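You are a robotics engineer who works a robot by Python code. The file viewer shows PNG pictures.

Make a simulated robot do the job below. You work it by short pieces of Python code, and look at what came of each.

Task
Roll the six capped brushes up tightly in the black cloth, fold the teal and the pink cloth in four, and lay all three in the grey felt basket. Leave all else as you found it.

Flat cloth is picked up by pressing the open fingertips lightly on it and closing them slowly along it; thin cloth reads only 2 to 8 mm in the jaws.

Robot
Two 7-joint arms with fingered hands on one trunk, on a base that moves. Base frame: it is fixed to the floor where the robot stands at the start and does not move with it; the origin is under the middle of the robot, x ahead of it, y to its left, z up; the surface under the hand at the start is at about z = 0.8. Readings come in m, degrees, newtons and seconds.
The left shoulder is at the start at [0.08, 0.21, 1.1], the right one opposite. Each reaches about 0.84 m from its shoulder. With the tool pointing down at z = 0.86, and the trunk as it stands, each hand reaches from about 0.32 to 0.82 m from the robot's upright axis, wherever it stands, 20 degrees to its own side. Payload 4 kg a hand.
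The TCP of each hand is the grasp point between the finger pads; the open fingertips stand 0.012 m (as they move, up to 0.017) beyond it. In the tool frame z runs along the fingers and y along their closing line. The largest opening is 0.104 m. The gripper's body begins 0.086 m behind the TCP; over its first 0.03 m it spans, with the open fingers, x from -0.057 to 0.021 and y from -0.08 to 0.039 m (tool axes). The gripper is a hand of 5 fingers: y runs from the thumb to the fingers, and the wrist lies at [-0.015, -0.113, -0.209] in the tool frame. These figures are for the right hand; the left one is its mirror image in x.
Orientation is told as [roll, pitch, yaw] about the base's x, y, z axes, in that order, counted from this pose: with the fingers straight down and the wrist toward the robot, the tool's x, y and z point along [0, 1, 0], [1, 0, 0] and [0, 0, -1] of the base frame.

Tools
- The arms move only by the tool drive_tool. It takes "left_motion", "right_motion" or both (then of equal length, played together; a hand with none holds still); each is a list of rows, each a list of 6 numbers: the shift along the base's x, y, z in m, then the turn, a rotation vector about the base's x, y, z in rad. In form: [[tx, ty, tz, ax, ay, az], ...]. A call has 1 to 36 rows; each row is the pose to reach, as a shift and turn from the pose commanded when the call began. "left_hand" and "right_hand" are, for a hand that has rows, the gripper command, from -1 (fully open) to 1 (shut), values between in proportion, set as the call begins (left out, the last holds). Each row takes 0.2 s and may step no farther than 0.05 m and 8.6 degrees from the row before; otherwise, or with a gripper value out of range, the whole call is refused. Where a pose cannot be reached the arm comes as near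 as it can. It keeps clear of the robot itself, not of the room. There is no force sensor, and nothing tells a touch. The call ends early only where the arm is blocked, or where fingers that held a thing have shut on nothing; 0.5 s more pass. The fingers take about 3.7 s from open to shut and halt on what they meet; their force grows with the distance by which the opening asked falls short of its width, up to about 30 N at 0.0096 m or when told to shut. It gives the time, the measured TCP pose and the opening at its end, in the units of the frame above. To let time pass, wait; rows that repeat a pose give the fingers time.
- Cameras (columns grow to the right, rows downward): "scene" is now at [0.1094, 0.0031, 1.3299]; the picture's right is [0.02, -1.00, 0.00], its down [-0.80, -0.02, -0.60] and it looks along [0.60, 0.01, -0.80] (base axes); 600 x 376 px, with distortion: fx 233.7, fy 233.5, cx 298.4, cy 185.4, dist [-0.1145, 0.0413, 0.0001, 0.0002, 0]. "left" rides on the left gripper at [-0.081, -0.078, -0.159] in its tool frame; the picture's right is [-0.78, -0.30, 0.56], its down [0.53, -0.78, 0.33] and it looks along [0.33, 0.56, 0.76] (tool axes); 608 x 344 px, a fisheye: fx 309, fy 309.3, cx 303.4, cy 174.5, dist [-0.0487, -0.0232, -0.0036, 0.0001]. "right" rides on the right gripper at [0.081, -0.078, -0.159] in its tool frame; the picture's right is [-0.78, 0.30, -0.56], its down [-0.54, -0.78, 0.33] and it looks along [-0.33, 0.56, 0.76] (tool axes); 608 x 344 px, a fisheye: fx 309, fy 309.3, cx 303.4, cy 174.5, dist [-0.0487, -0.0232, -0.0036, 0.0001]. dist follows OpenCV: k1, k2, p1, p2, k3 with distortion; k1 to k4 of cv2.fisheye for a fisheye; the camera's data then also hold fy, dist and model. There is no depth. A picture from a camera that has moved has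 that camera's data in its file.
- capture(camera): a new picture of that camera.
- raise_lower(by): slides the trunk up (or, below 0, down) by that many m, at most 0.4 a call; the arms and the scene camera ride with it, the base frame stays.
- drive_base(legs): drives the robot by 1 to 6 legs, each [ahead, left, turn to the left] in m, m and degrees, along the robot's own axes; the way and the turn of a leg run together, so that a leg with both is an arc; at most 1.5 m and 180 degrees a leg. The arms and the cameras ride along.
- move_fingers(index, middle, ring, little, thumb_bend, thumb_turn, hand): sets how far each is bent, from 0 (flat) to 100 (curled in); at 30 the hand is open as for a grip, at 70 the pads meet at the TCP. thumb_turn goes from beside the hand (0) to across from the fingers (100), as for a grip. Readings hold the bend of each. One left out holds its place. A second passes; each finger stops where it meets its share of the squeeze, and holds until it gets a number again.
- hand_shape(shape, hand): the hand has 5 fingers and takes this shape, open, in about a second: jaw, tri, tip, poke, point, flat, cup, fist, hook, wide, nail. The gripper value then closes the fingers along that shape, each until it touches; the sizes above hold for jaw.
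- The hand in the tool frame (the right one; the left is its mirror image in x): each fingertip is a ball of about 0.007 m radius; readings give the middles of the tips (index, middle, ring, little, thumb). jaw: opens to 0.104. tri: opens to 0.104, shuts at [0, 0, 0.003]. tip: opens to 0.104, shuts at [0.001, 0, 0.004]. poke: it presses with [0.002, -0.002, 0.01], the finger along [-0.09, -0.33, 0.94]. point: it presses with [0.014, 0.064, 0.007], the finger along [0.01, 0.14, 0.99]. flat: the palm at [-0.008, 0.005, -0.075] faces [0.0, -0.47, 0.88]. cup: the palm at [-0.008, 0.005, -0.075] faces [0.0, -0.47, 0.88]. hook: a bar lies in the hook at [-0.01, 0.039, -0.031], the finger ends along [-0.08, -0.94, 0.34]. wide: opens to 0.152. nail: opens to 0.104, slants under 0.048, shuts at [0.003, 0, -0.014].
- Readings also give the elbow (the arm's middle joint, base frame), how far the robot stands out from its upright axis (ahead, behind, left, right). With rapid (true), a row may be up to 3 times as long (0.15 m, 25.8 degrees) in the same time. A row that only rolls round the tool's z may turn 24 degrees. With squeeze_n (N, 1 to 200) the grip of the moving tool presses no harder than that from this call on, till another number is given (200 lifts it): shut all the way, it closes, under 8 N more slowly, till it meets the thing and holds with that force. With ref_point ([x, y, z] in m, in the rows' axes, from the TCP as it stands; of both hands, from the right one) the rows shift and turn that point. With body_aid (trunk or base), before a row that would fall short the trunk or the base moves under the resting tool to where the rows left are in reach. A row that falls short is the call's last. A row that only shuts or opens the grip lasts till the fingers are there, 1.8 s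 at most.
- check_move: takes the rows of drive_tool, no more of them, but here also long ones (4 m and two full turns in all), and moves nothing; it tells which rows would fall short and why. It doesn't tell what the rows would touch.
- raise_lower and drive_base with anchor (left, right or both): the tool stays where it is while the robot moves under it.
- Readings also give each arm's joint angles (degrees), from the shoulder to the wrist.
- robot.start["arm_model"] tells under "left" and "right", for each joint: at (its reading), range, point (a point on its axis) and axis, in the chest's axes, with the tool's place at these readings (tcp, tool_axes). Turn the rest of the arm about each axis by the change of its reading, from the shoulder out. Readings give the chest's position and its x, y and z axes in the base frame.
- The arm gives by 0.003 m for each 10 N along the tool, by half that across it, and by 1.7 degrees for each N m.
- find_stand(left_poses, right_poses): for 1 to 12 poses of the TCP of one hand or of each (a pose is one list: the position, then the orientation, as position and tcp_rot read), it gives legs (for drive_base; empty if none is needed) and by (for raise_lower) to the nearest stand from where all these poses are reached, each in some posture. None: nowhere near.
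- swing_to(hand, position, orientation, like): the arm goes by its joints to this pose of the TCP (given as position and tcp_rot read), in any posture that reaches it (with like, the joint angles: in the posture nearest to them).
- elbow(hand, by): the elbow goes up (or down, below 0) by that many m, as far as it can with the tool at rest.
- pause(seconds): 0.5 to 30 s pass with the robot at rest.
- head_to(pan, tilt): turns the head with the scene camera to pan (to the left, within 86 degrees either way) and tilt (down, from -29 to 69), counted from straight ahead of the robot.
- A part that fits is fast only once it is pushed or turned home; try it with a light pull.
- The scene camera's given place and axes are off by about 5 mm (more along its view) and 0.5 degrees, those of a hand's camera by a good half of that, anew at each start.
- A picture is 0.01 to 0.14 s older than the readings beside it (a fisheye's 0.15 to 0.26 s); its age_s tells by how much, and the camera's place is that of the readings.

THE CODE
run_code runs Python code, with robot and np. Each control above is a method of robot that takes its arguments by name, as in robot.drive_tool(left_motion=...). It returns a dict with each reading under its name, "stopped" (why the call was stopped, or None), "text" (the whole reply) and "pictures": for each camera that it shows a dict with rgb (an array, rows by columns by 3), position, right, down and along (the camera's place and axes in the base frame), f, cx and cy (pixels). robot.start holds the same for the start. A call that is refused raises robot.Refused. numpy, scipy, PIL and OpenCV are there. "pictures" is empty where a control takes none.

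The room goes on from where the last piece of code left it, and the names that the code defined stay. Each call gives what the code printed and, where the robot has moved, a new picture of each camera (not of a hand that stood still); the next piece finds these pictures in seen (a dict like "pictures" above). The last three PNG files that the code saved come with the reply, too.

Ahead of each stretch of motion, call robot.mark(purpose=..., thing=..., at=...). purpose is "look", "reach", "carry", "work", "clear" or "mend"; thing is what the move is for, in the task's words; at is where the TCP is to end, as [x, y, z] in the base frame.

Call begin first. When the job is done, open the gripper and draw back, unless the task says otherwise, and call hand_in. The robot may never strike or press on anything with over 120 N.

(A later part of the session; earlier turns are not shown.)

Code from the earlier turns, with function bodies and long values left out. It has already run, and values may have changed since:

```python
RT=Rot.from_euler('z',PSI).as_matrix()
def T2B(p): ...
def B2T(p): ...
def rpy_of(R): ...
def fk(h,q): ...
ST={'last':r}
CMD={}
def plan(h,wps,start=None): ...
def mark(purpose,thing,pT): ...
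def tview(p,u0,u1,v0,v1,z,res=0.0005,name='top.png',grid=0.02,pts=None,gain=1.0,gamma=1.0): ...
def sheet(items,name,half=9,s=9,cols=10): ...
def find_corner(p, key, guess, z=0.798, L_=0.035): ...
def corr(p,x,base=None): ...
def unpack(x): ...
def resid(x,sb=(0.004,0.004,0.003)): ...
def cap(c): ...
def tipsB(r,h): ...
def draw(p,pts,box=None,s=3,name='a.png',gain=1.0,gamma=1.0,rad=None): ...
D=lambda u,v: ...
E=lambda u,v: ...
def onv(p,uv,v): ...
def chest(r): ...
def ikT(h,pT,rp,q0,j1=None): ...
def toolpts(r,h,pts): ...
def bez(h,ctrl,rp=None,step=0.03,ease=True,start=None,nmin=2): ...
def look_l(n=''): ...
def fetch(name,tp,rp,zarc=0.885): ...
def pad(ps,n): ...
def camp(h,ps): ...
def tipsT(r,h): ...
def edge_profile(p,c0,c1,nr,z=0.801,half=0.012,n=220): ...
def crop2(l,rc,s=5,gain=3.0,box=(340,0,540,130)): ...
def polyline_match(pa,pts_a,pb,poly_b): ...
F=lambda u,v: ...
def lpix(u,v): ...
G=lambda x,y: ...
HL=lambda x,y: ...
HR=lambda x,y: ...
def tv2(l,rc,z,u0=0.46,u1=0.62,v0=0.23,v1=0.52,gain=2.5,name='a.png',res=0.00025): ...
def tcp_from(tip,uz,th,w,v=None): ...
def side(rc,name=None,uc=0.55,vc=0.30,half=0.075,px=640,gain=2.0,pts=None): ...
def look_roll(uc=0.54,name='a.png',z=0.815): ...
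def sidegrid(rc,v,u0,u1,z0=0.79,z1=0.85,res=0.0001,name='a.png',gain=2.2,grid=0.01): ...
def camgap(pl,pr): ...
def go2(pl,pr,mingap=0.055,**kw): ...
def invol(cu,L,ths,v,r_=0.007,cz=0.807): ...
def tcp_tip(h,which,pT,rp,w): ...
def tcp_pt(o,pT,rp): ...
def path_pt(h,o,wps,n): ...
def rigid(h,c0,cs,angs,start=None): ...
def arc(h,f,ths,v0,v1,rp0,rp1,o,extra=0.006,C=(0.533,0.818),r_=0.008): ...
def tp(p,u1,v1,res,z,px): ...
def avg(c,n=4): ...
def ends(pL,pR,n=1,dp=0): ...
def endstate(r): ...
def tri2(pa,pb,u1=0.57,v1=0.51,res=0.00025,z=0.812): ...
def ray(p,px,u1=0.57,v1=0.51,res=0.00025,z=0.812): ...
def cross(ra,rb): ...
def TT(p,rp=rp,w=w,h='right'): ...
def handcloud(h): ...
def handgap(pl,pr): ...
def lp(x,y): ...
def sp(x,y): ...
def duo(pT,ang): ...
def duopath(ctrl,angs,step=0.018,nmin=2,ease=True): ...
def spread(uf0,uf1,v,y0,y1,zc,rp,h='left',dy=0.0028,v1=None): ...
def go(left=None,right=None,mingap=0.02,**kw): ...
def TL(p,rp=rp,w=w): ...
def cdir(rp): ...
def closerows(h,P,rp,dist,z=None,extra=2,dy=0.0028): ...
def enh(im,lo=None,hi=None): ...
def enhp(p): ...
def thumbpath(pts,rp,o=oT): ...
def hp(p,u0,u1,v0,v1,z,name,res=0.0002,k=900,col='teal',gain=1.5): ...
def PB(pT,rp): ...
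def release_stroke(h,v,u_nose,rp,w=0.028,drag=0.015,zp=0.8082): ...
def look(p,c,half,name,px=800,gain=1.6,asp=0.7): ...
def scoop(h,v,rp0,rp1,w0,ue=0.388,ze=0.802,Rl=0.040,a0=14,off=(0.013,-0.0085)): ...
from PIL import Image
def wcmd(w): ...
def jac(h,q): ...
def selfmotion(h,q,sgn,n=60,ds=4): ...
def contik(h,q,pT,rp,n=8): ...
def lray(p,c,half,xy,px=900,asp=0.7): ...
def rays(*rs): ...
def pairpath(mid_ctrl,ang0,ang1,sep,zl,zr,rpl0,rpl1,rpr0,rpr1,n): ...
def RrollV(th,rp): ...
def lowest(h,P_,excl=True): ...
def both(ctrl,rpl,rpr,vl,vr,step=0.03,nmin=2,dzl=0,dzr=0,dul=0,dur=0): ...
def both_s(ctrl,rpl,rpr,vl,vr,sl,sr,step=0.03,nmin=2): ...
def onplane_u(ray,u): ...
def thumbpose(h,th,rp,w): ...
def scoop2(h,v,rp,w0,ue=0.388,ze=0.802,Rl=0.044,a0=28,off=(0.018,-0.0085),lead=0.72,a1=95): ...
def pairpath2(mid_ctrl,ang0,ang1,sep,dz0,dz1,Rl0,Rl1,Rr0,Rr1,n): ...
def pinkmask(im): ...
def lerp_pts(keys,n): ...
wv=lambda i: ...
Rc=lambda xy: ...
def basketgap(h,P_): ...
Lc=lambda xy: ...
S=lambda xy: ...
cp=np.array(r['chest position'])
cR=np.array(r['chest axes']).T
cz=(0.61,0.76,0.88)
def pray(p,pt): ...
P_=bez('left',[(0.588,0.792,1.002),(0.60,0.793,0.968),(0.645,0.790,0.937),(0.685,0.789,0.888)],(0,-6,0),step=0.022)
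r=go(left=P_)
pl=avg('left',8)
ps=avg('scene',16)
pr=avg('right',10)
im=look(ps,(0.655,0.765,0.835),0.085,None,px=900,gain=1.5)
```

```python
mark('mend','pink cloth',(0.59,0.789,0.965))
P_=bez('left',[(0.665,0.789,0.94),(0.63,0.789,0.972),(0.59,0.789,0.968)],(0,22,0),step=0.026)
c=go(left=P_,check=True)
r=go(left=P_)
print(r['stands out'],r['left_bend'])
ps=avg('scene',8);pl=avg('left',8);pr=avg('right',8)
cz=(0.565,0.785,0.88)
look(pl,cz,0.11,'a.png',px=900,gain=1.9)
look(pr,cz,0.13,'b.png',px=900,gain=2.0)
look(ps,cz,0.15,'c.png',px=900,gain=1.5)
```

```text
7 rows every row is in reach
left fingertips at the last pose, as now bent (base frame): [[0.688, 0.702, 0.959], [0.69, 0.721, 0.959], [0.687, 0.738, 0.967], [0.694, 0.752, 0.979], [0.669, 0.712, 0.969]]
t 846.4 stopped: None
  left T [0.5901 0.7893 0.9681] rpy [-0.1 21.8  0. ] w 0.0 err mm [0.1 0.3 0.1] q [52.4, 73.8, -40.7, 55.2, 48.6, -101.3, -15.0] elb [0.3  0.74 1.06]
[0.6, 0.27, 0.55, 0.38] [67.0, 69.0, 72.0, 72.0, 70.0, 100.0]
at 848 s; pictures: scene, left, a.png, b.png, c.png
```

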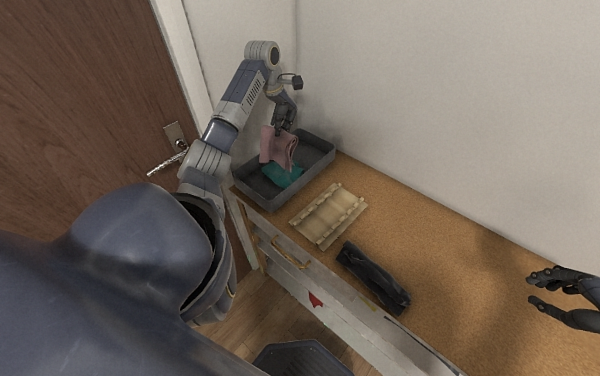

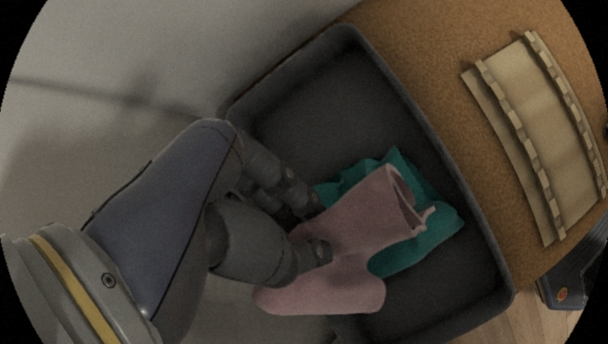

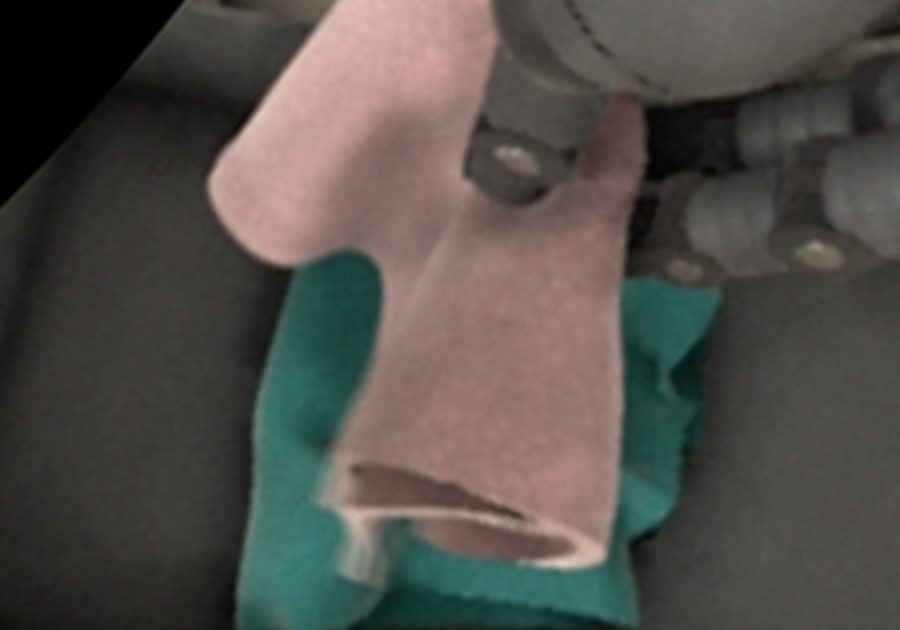

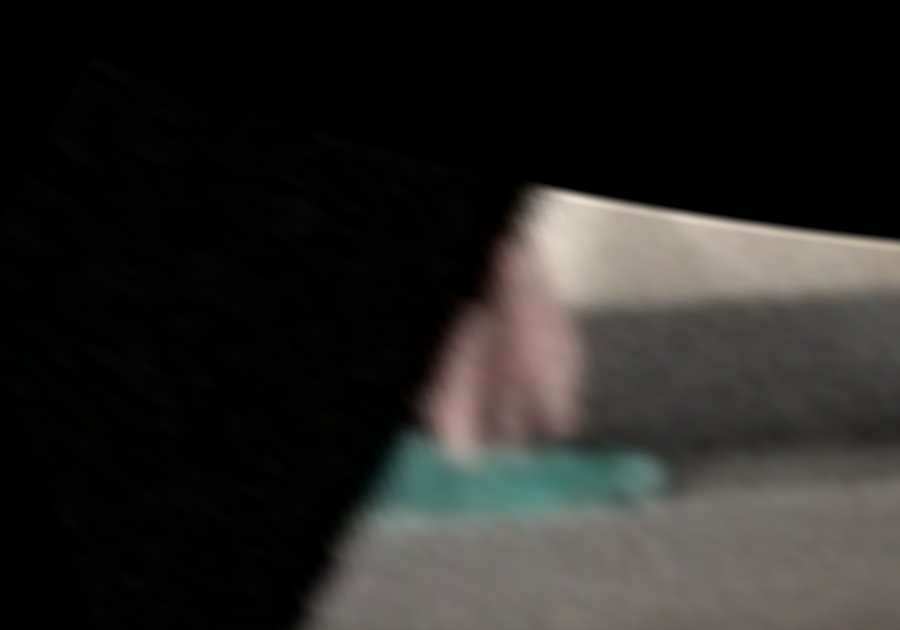

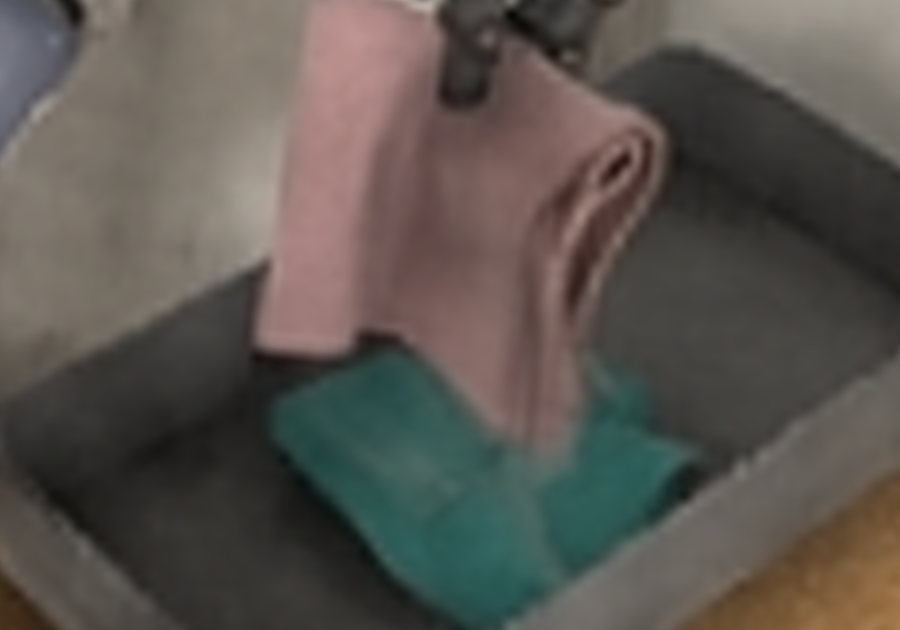

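```python
ps=avg('scene',12);pl=avg('left',8);pr=avg('right',10)
cz=(0.565,0.765,0.87)
look(pl,cz,0.09,'a.png',px=900,gain=1.9)
look(pr,cz,0.09,'b.png',px=900,gain=2.0)
look(ps,cz,0.10,'c.png',px=900,gain=1.6)
print(B2T(pr['position']),B2T(pl['position']),B2T(ps['position']))
```

```text
[0.4002 0.095  1.0871] [0.5774 0.7097 1.1417] [0.1662 0.3522 1.3996]
at 849 s; pictures: a.png, b.png, c.png
```

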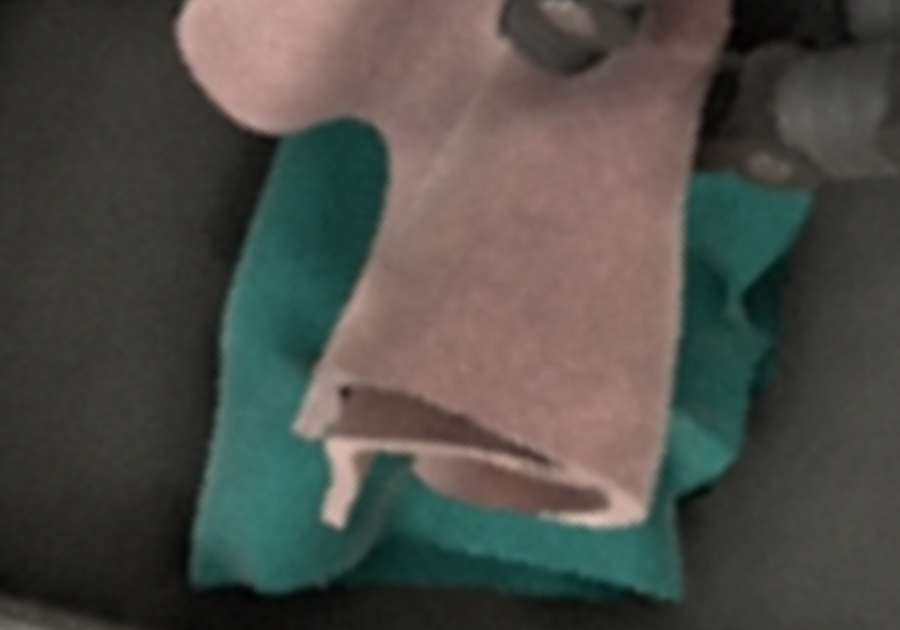

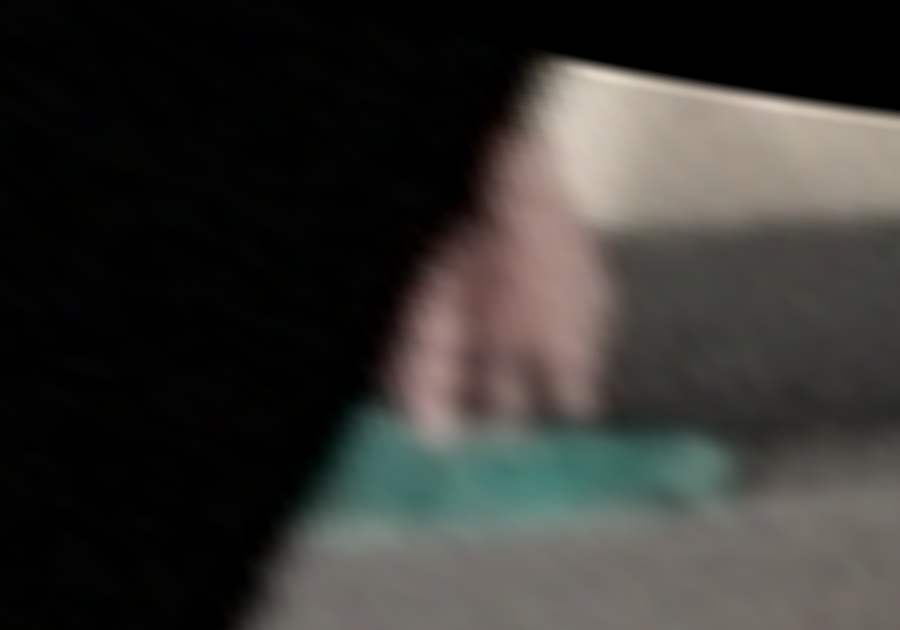

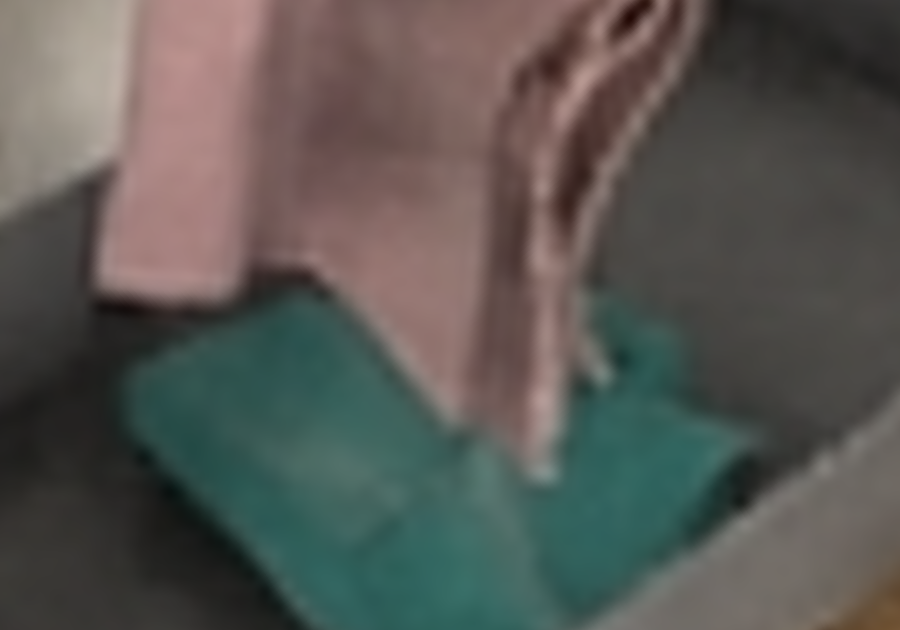

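```python
mark('carry','pink cloth',(0.715,0.788,0.832))
P_=plan('left',[((0.565,0.787,0.962),None,0.02),((0.553,0.787,0.951),None,0.02),((0.562,0.787,0.944),None,0.02),((0.585,0.787,0.940),None,0.02),((0.62,0.787,0.933),(0,21,0),0.018),((0.655,0.788,0.919),(0,17,0),0.018),((0.68,0.788,0.902),(0,11,0),0.016)])
c=go(left=P_,check=True)
r=go(left=P_)
print(r['stands out'],r['left_bend'])
ps=avg('scene',12);pl=avg('left',8);pr=avg('right',10)
cz=(0.635,0.775,0.85)
look(pl,cz,0.11,'a.png',px=900,gain=1.9)
look(pr,cz,0.11,'b.png',px=900,gain=2.0)
look(ps,cz,0.13,'c.png',px=900,gain=1.6)
```

```text
13 rows every row is in reach
left fingertips at the last pose, as now bent (base frame): [[0.777, 0.69, 0.896], [0.779, 0.708, 0.896], [0.775, 0.726, 0.902], [0.781, 0.74, 0.914], [0.758, 0.7, 0.901]]
t 851.8 stopped: None
  left T [0.6805 0.7881 0.9016] rpy [ 0.  11.  -0.1] w 0.0 err mm [ 0.5  0.1 -0.4] q [44.5, 71.1, -39.5, 40.2, 47.1, -78.3, -20.3] elb [0.33 0.71 1.05]
[0.68, 0.27, 0.55, 0.38] [66.0, 68.0, 72.0, 72.0, 70.0, 100.0]
at 852 s; pictures: scene, left, a.png, b.png, c.png
```

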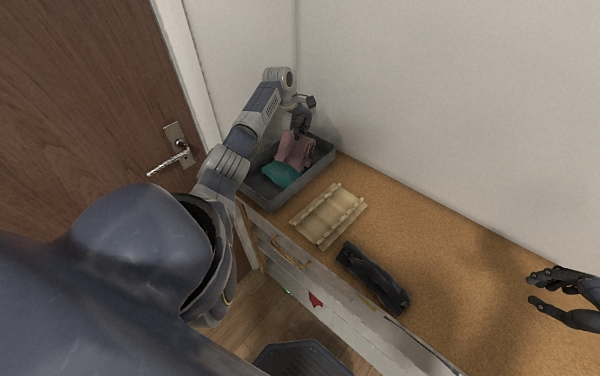

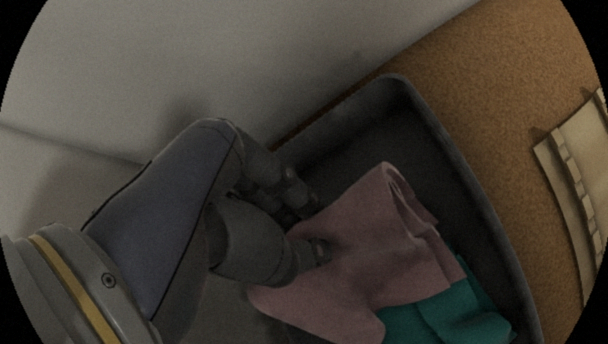

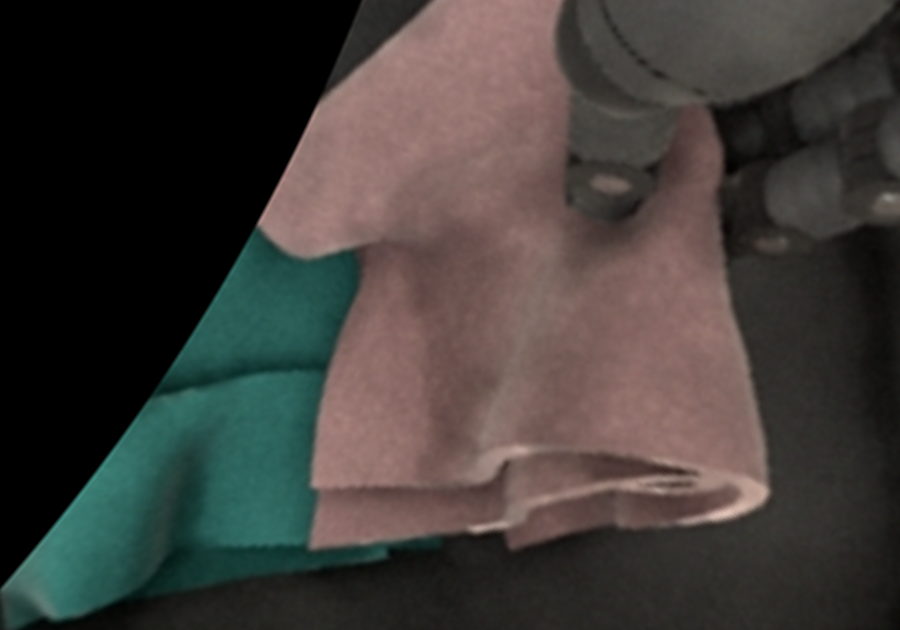

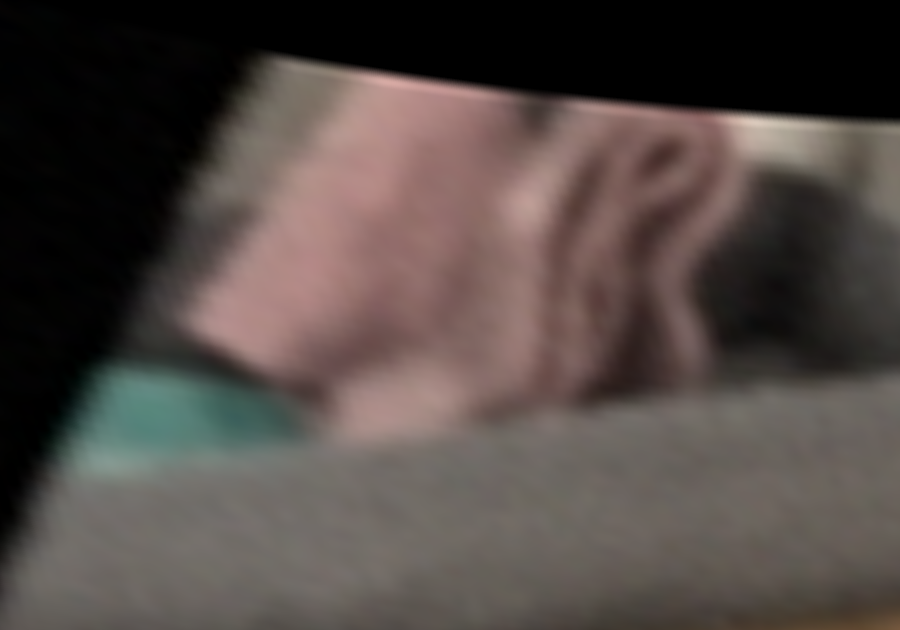

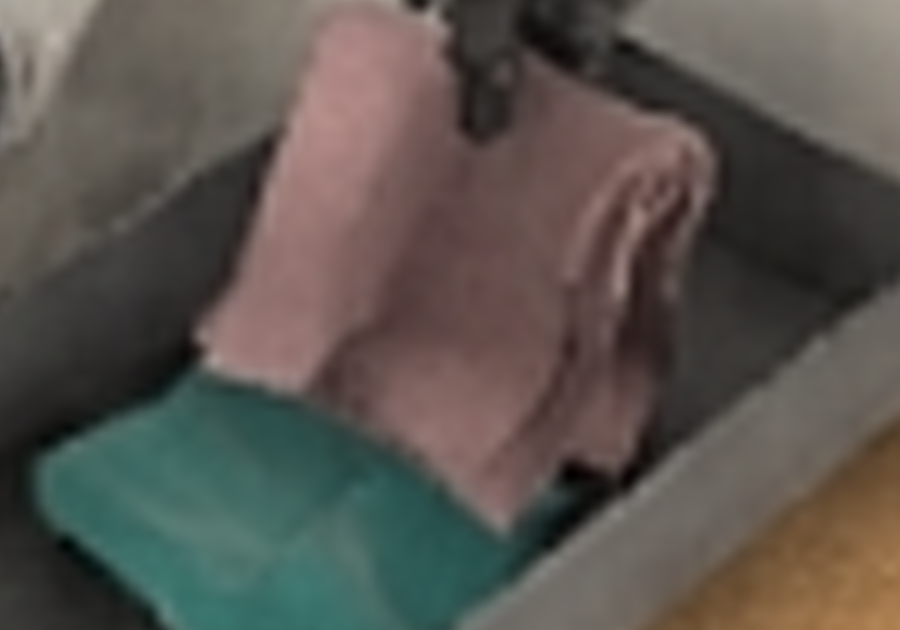

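```python
mark('mend','pink cloth',(0.66,0.788,0.868))
A=bez('left',[(0.66,0.788,0.965),(0.60,0.788,0.985),(0.505,0.787,0.975),(0.498,0.787,0.942)],(0,14,0),step=0.03)
B=plan('left',[((0.51,0.787,0.937),None,0.02),((0.545,0.787,0.935),None,0.018),((0.58,0.787,0.931),None,0.018),((0.61,0.788,0.913),None,0.018),((0.66,0.788,0.868),(0,10,0),0.018)],start=A[-1])
print([B2T(p).round(3)[[0,2]] for p,R in A])
c=go(left=A+B,check=True)
q=ST['last']['left_joint angles']
for p,R in (A+B)[::2]:
    q=contik('left',q,B2T(p),tuple(rpy_of(RT.T@R)),n=3);pts=B2T(fk('left',q)[2]@cR.T+cp)
    print(B2T(p).round(3),q.round(0),pts[:,1].max().round(3),pts[3].round(2))
```

```text
[array([0.675, 0.914]), array([0.666, 0.93 ]), array([0.649, 0.947]), array([0.626, 0.96 ]), array([0.599, 0.968]), array([0.57 , 0.971]), array([0.543, 0.969]), array([0.52 , 0.962]), array([0.504, 0.953]), array([0.498, 0.942])]
21 rows every row is in reach
left fingertips at the last pose, as now bent (base frame): [[0.758, 0.693, 0.862], [0.761, 0.711, 0.862], [0.756, 0.728, 0.868], [0.762, 0.743, 0.88], [0.739, 0.702, 0.866]]
[0.675 0.788 0.914] [ 45.  72. -39.  41.  47. -80. -20.] 0.803 [0.33 0.72 1.05]
[0.649 0.788 0.947] [ 49.  72. -39.  49.  48. -87. -17.] 0.803 [0.32 0.73 1.05]
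[0.599 0.788 0.968] [ 56.  69. -39.  63.  49. -95. -15.] 0.803 [0.29 0.74 1.04]
[0.543 0.787 0.969] [  63.   64.  -38.   75.   50. -102.  -14.] 0.802 [0.25 0.75 1.02]
[0.504 0.787 0.953] [  69.   59.  -39.   83.   49. -104.  -15.] 0.802 [0.22 0.74 0.99]
[0.51  0.787 0.937] [  68.   57.  -40.   82.   48. -102.  -15.] 0.802 [0.22 0.74 0.99]
[0.545 0.787 0.935] [ 63.  60. -40.  75.  48. -99. -15.] 0.802 [0.24 0.74 1.  ]
[0.58  0.787 0.931] [ 58.  63. -40.  67.  47. -95. -15.] 0.802 [0.27 0.74 1.01]
[0.61  0.788 0.913] [ 54.  65. -41.  59.  46. -89. -17.] 0.803 [0.29 0.73 1.02]
[0.635 0.788 0.891] [ 51.  65. -41.  53.  46. -83. -18.] 0.803 [0.3  0.72 1.02]
[0.66  0.788 0.868] [ 48.  65. -40.  46.  46. -76. -20.] 0.803 [0.31 0.71 1.02]
at 852 s; pictures: scene
```

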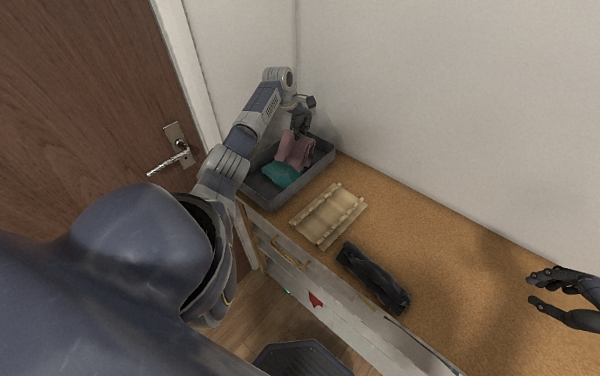

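```python
A=bez('left',[(0.678,0.788,0.985),(0.60,0.788,0.995),(0.497,0.787,0.99),(0.497,0.787,0.944)],(0,14,0),step=0.03)
print([B2T(p).round(3)[[0,2]] for p,R in A])
r=go(left=A)
print(r['stands out'],r['left_bend'])
import time;time.sleep(1.0)
ps=avg('scene',10);pl=avg('left',8)
cz=(0.50,0.775,0.85)
look(pl,cz,0.11,'a.png',px=900,gain=1.9)
look(ps,cz,0.13,'c.png',px=900,gain=1.6)
```

```text
[array([0.679, 0.914]), array([0.674, 0.932]), array([0.663, 0.952]), array([0.642, 0.968]), array([0.616, 0.978]), array([0.588, 0.983]), array([0.559, 0.982]), array([0.534, 0.978]), array([0.513, 0.969]), array([0.5  , 0.956]), array([0.497, 0.944])]
t 854.6 stopped: None
  left T [0.4963 0.7871 0.9438] rpy [-0.1 14.1  0.1] w 0.0 err mm [-0.7  0.1 -0.2] q [70.5, 57.2, -40.2, 85.3, 49.6, -104.4, -14.7] elb [0.21 0.74 0.98]
[0.52, 0.27, 0.55, 0.38] [66.0, 68.0, 72.0, 72.0, 70.0, 100.0]
at 856 s; pictures: scene, left, a.png, c.png
```

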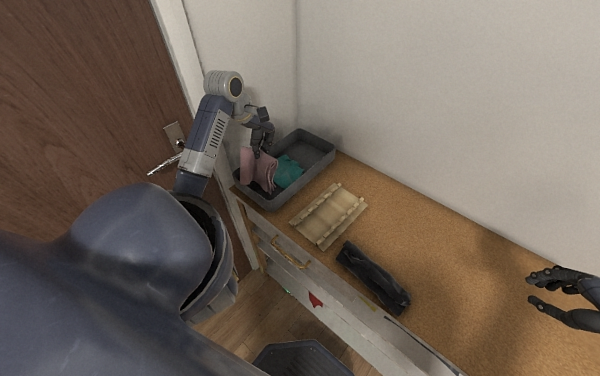

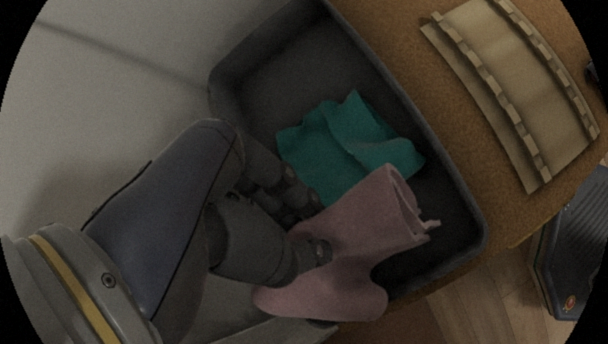

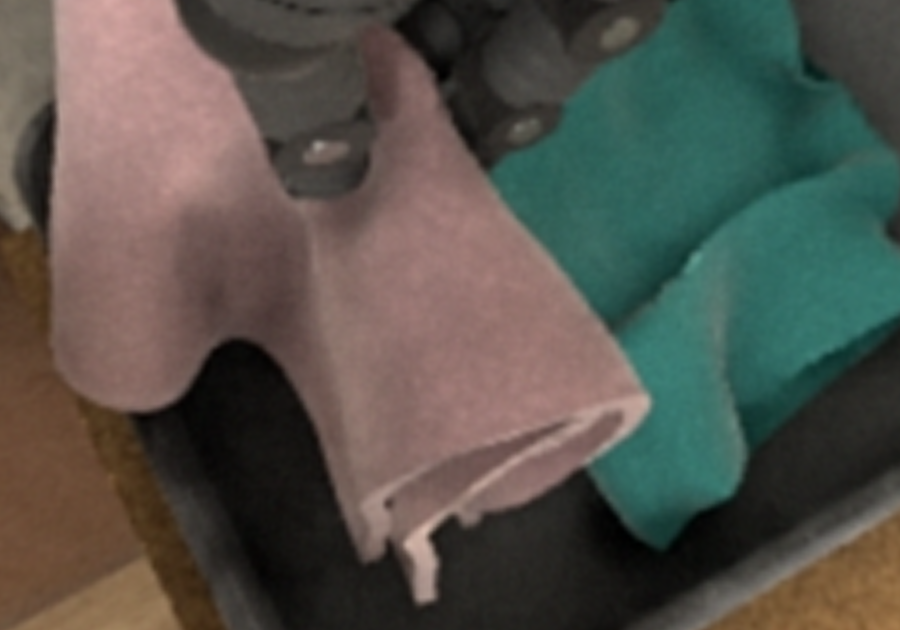

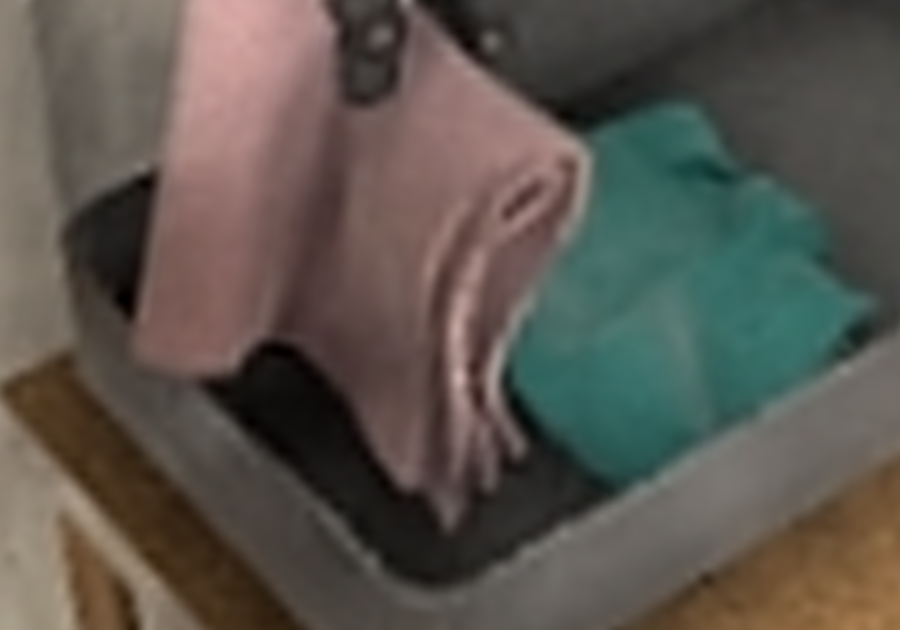

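```python
mark('carry','pink cloth',(0.718,0.788,0.830))
B=plan('left',[((0.512,0.787,0.939),None,0.02),((0.545,0.787,0.935),None,0.018),((0.58,0.787,0.931),None,0.018),((0.61,0.788,0.913),None,0.018),((0.66,0.788,0.868),(0,10,0),0.018)])
r=go(left=B)
print(r['stands out'],r['left_bend'])
ps=avg('scene',10);pl=avg('left',8);pr=avg('right',8)
cz=(0.61,0.775,0.84)
look(pl,cz,0.11,'a.png',px=900,gain=1.9)
look(pr,cz,0.11,'b.png',px=900,gain=2.0)
look(ps,cz,0.13,'c.png',px=900,gain=1.6)
```

```text
t 858.3 stopped: None
  left T [0.6601 0.7879 0.868 ] rpy [ 0.1 10.1 -0.1] w 0.0 err mm [ 0.1 -0.1  0. ] q [48.5, 64.3, -40.6, 47.6, 45.8, -76.8, -20.0] elb [0.31 0.72 1.02]
[0.66, 0.27, 0.55, 0.38] [66.0, 68.0, 72.0, 72.0, 70.0, 100.0]
at 858 s; pictures: scene, left, a.png, b.png, c.png
```

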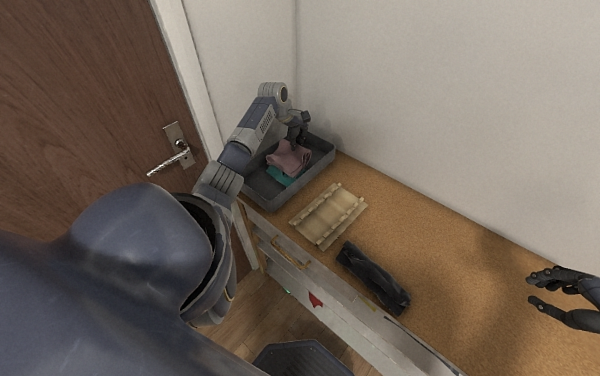

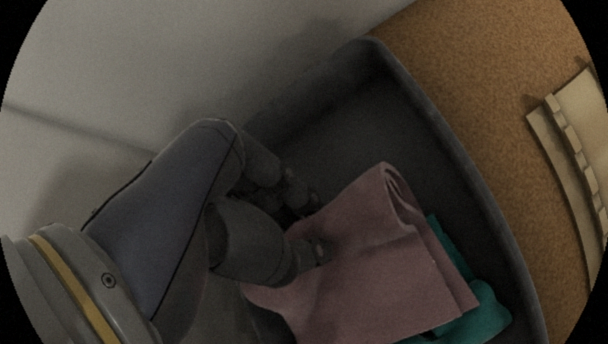

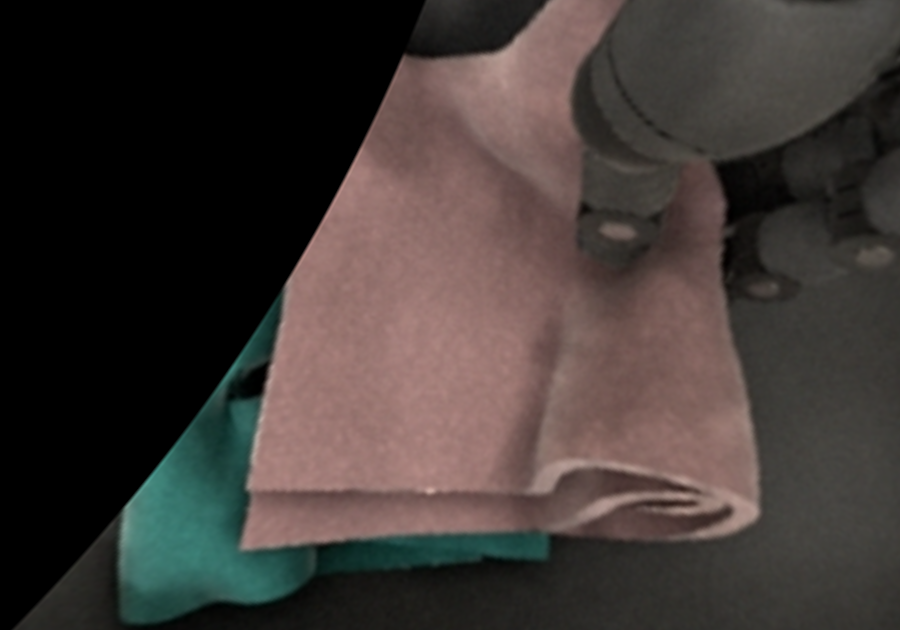

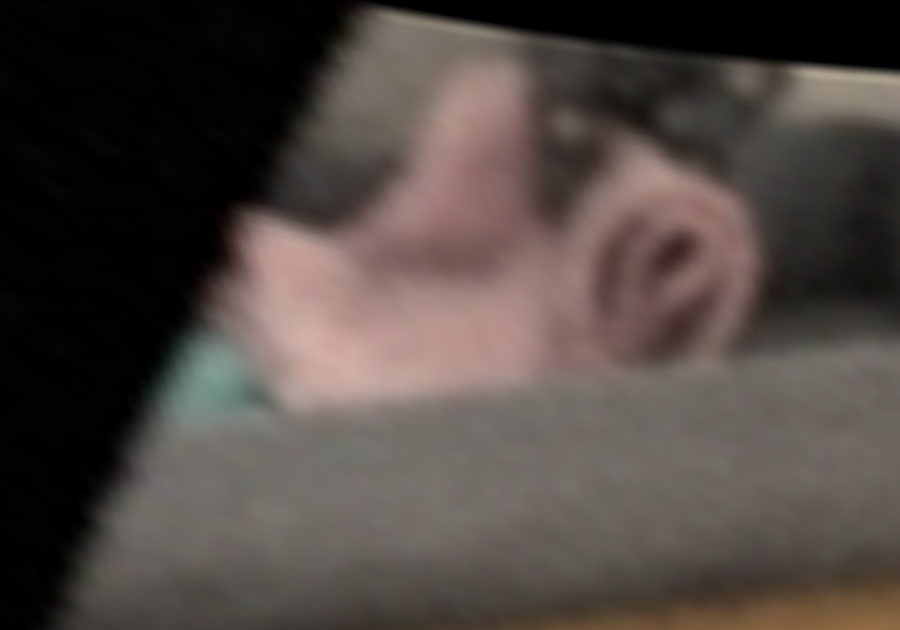

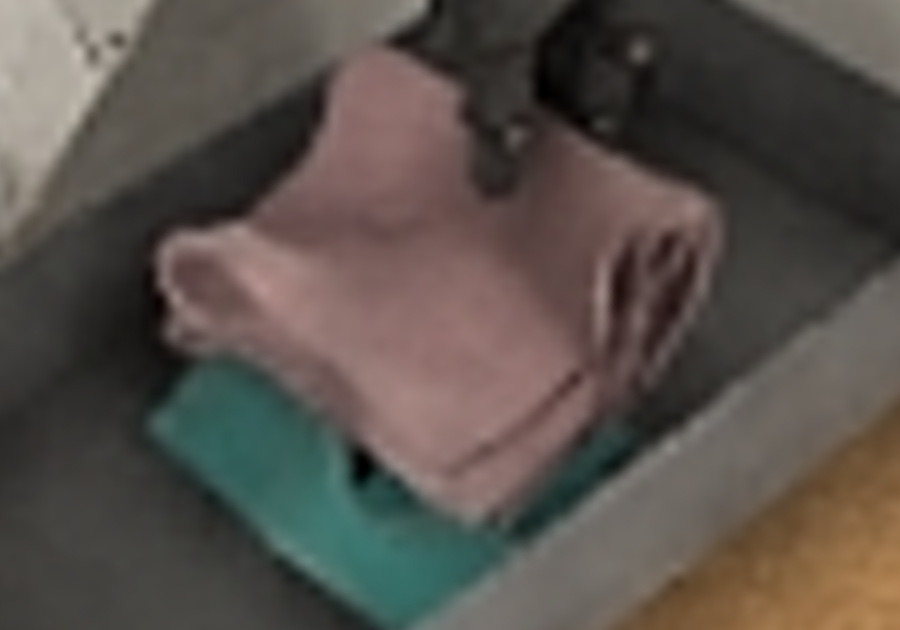

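```python
print(B2T(CMD['left'][0]),ST['last']['time_s'])
B=plan('left',[((0.68,0.787,0.853),(0,4,0),0.014),((0.70,0.786,0.840),(0,-3,0),0.014),((0.719,0.786,0.830),(0,-8,0),0.012)])
r=go(left=B)
print(r['stands out'],r['left_bend'],tipsT(r,'left').round(3))
ps=avg('scene',10);pl=avg('left',8)
cz=(0.67,0.78,0.83)
look(pl,cz,0.11,'a.png',px=900,gain=2.0)
look(ps,(0.64,0.78,0.83),0.16,'c.png',px=900,gain=1.6)
```

```text
[0.66  0.788 0.868] 858.3
t 859.9 stopped: None
  left T [0.7184 0.7863 0.8301] rpy [ 0.1 -8.  -0.1] w 0.0 err mm [-0.6  0.3  0.1] q [47.4, 56.8, -37.6, 44.7, 50.7, -53.2, -28.7] elb [0.3  0.7  0.98]
[0.7, 0.27, 0.55, 0.38] [65.0, 67.0, 71.0, 72.0, 70.0, 100.0] [[0.729 0.778 0.825]
 [0.728 0.799 0.825]
 [0.719 0.814 0.831]
 [0.719 0.83  0.842]
 [0.707 0.787 0.825]]
at 860 s; pictures: scene, left, a.png, c.png
```

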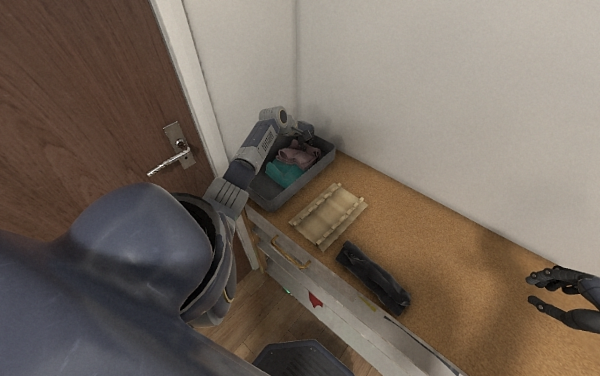

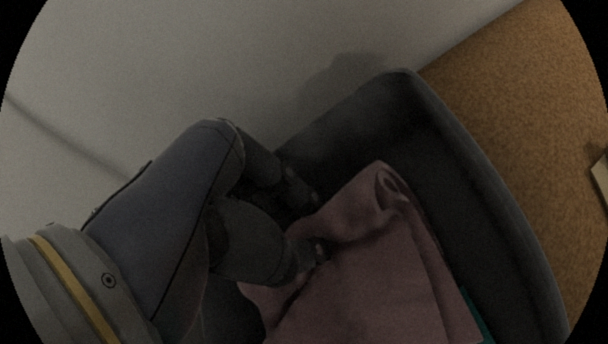

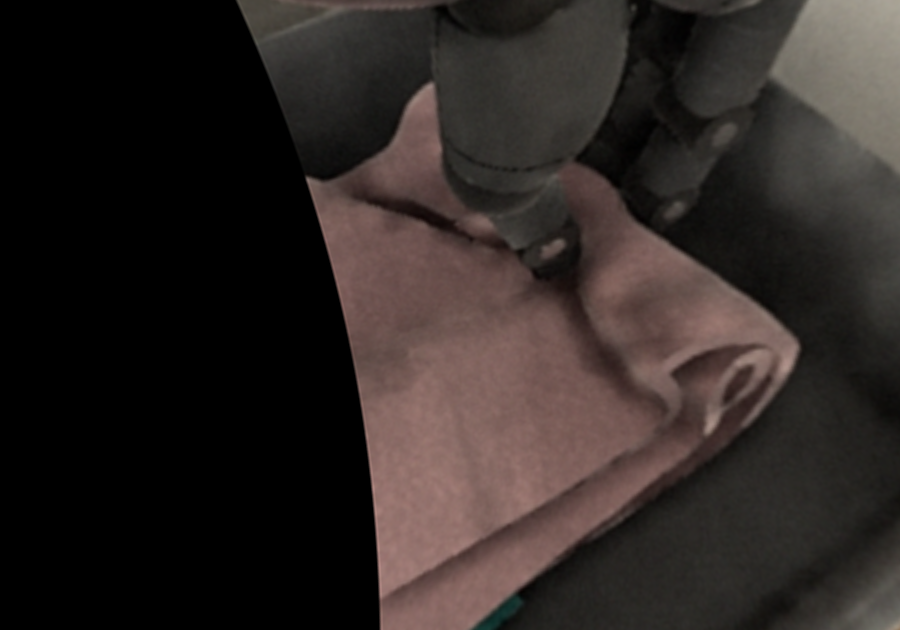

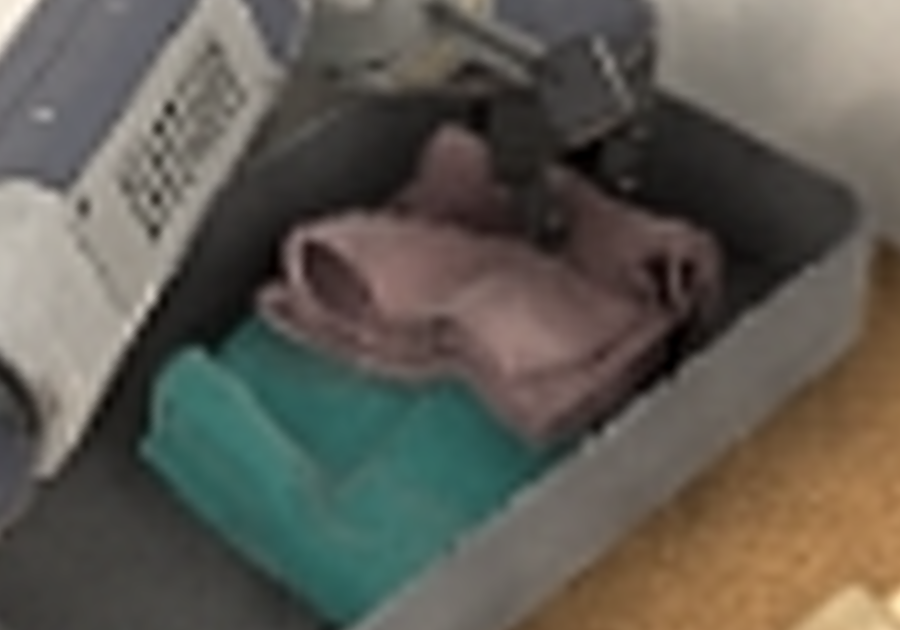

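```python
mark('clear','pink cloth',(0.60,0.74,0.95))
th0=np.array([0.708,0.786,0.825])
ws=[0.011,0.016,0.022,0.027,0.032,0.034]
rows=[thumbpose('left',th0+np.array([-0.0007*(i+1),0,0.0028*(i+1)]),(0,-8-1.7*(i+1),0),w) for i,w in enumerate(ws)]
print([B2T(p).round(3) for p,R in rows])
up=bez('left',[(0.732,0.786,0.90),(0.70,0.775,0.95),(0.61,0.745,0.955)],(0,-6,0),step=0.035,start=rows[-1])
r=go(left=rows+up,lw=0.034)
print(r['stands out'])
ps=avg('scene',10);pl=avg('left',8)
cz=(0.63,0.78,0.82)
look(pl,cz,0.16,'a.png',px=900,gain=2.0)
tview(pl,0.46,0.78,0.68,0.90,0.82,res=0.0003,name='b.png',gain=2.0)
look(ps,cz,0.17,'c.png',px=900,gain=1.6)
```

```text
[array([0.72 , 0.786, 0.833]), array([0.722, 0.786, 0.837]), array([0.724, 0.786, 0.841]), array([0.725, 0.786, 0.845]), array([0.727, 0.786, 0.849]), array([0.727, 0.786, 0.852])]
t 862.9 stopped: None
  left T [0.6094 0.7448 0.9547] rpy [-0.1 -6.   0.1] w 0.0354 err mm [-0.6 -0.2 -0.3] q [61.6, 53.1, -38.3, 85.1, 46.4, -82.8, -10.8] elb [0.24 0.72 0.97]
[0.61, 0.27, 0.5, 0.38]
at 863 s; pictures: scene, left, a.png, b.png, c.png
```

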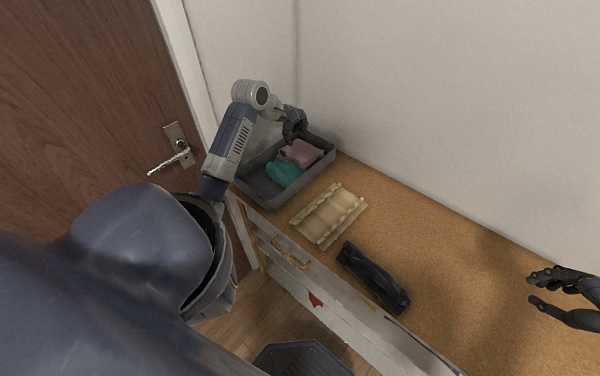

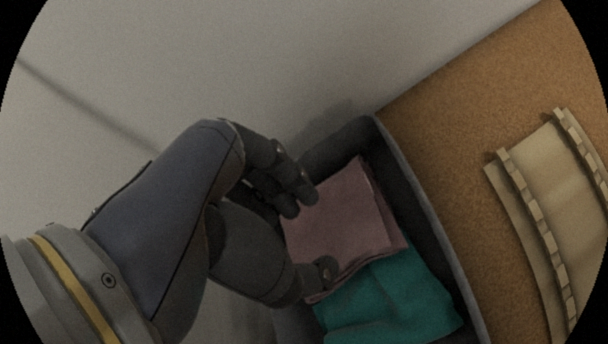

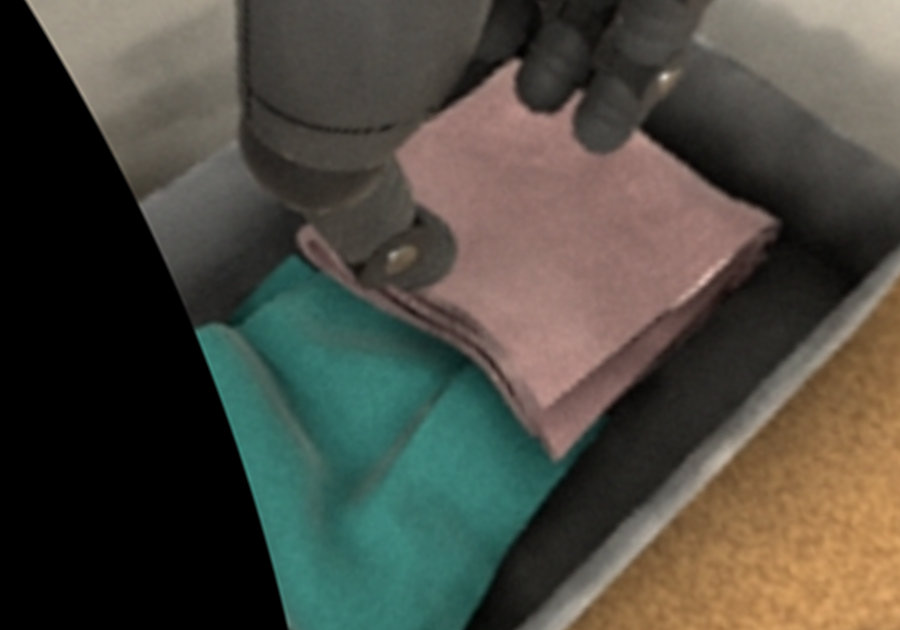

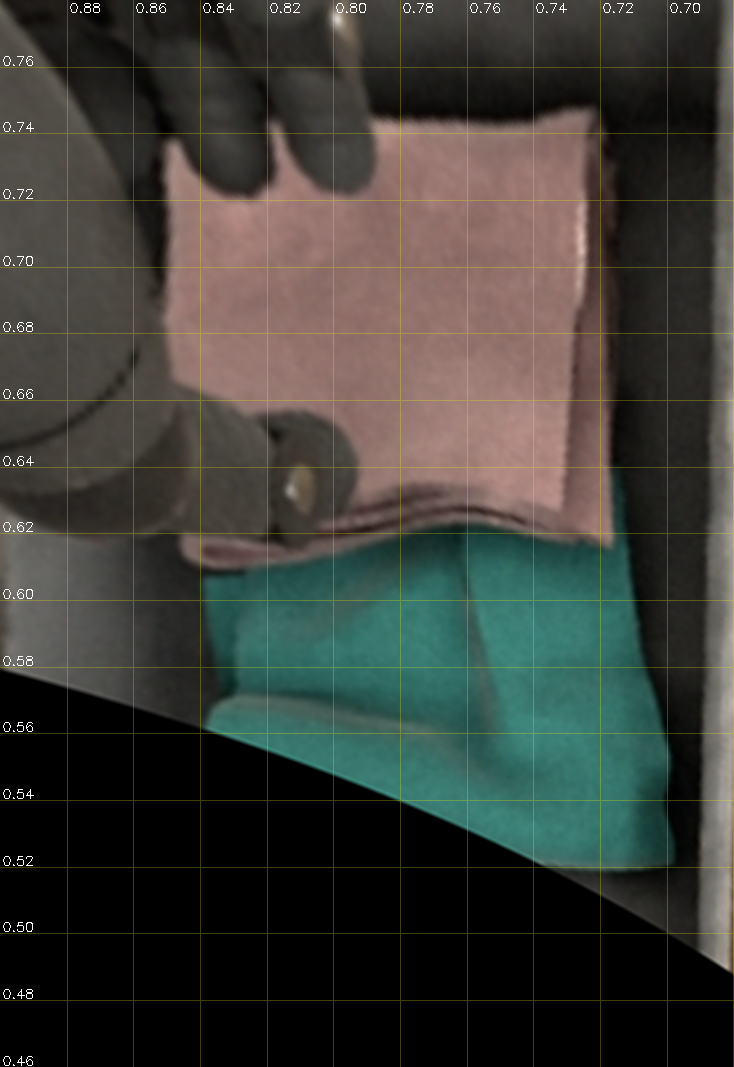

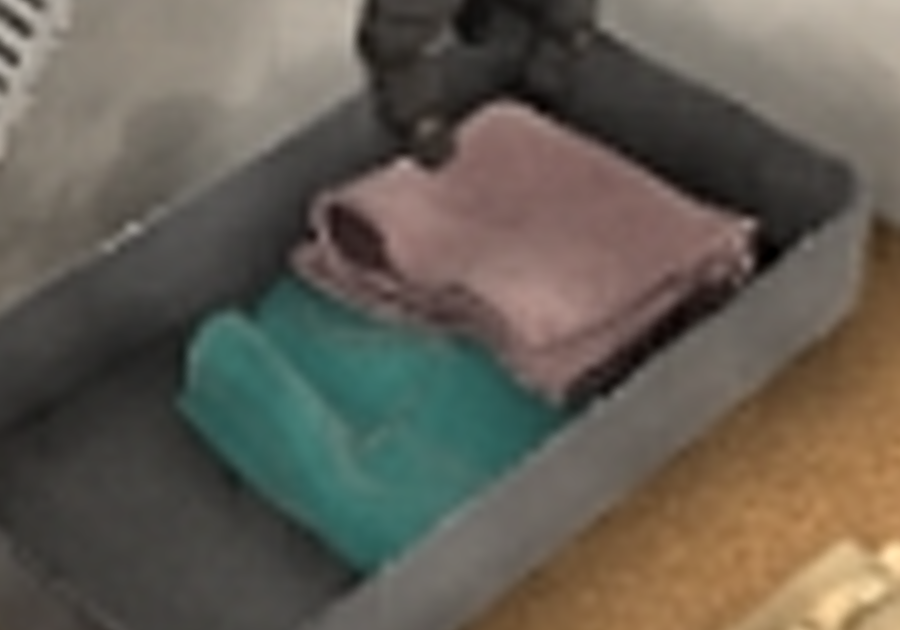

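```python
pl=avg('left',20)
print(B2T(pl['position']))
im=look(pl,(0.60,0.72,0.815),0.06,None,px=900,gain=2.4)
Image.fromarray(np.clip((im.astype(float)-20)*1.4,0,255).astype(np.uint8)).save('a.png')
tview(pl,0.50,0.68,0.68,0.78,0.812,res=0.0002,name='b.png',gain=2.8)
ps=avg('scene',16)
tview(ps,0.46,0.78,0.68,0.90,0.82,res=0.0003,name='c.png',gain=1.7)
```

```text
[0.5172 0.6651 1.1022]
at 863 s; pictures: a.png, b.png, c.png
```

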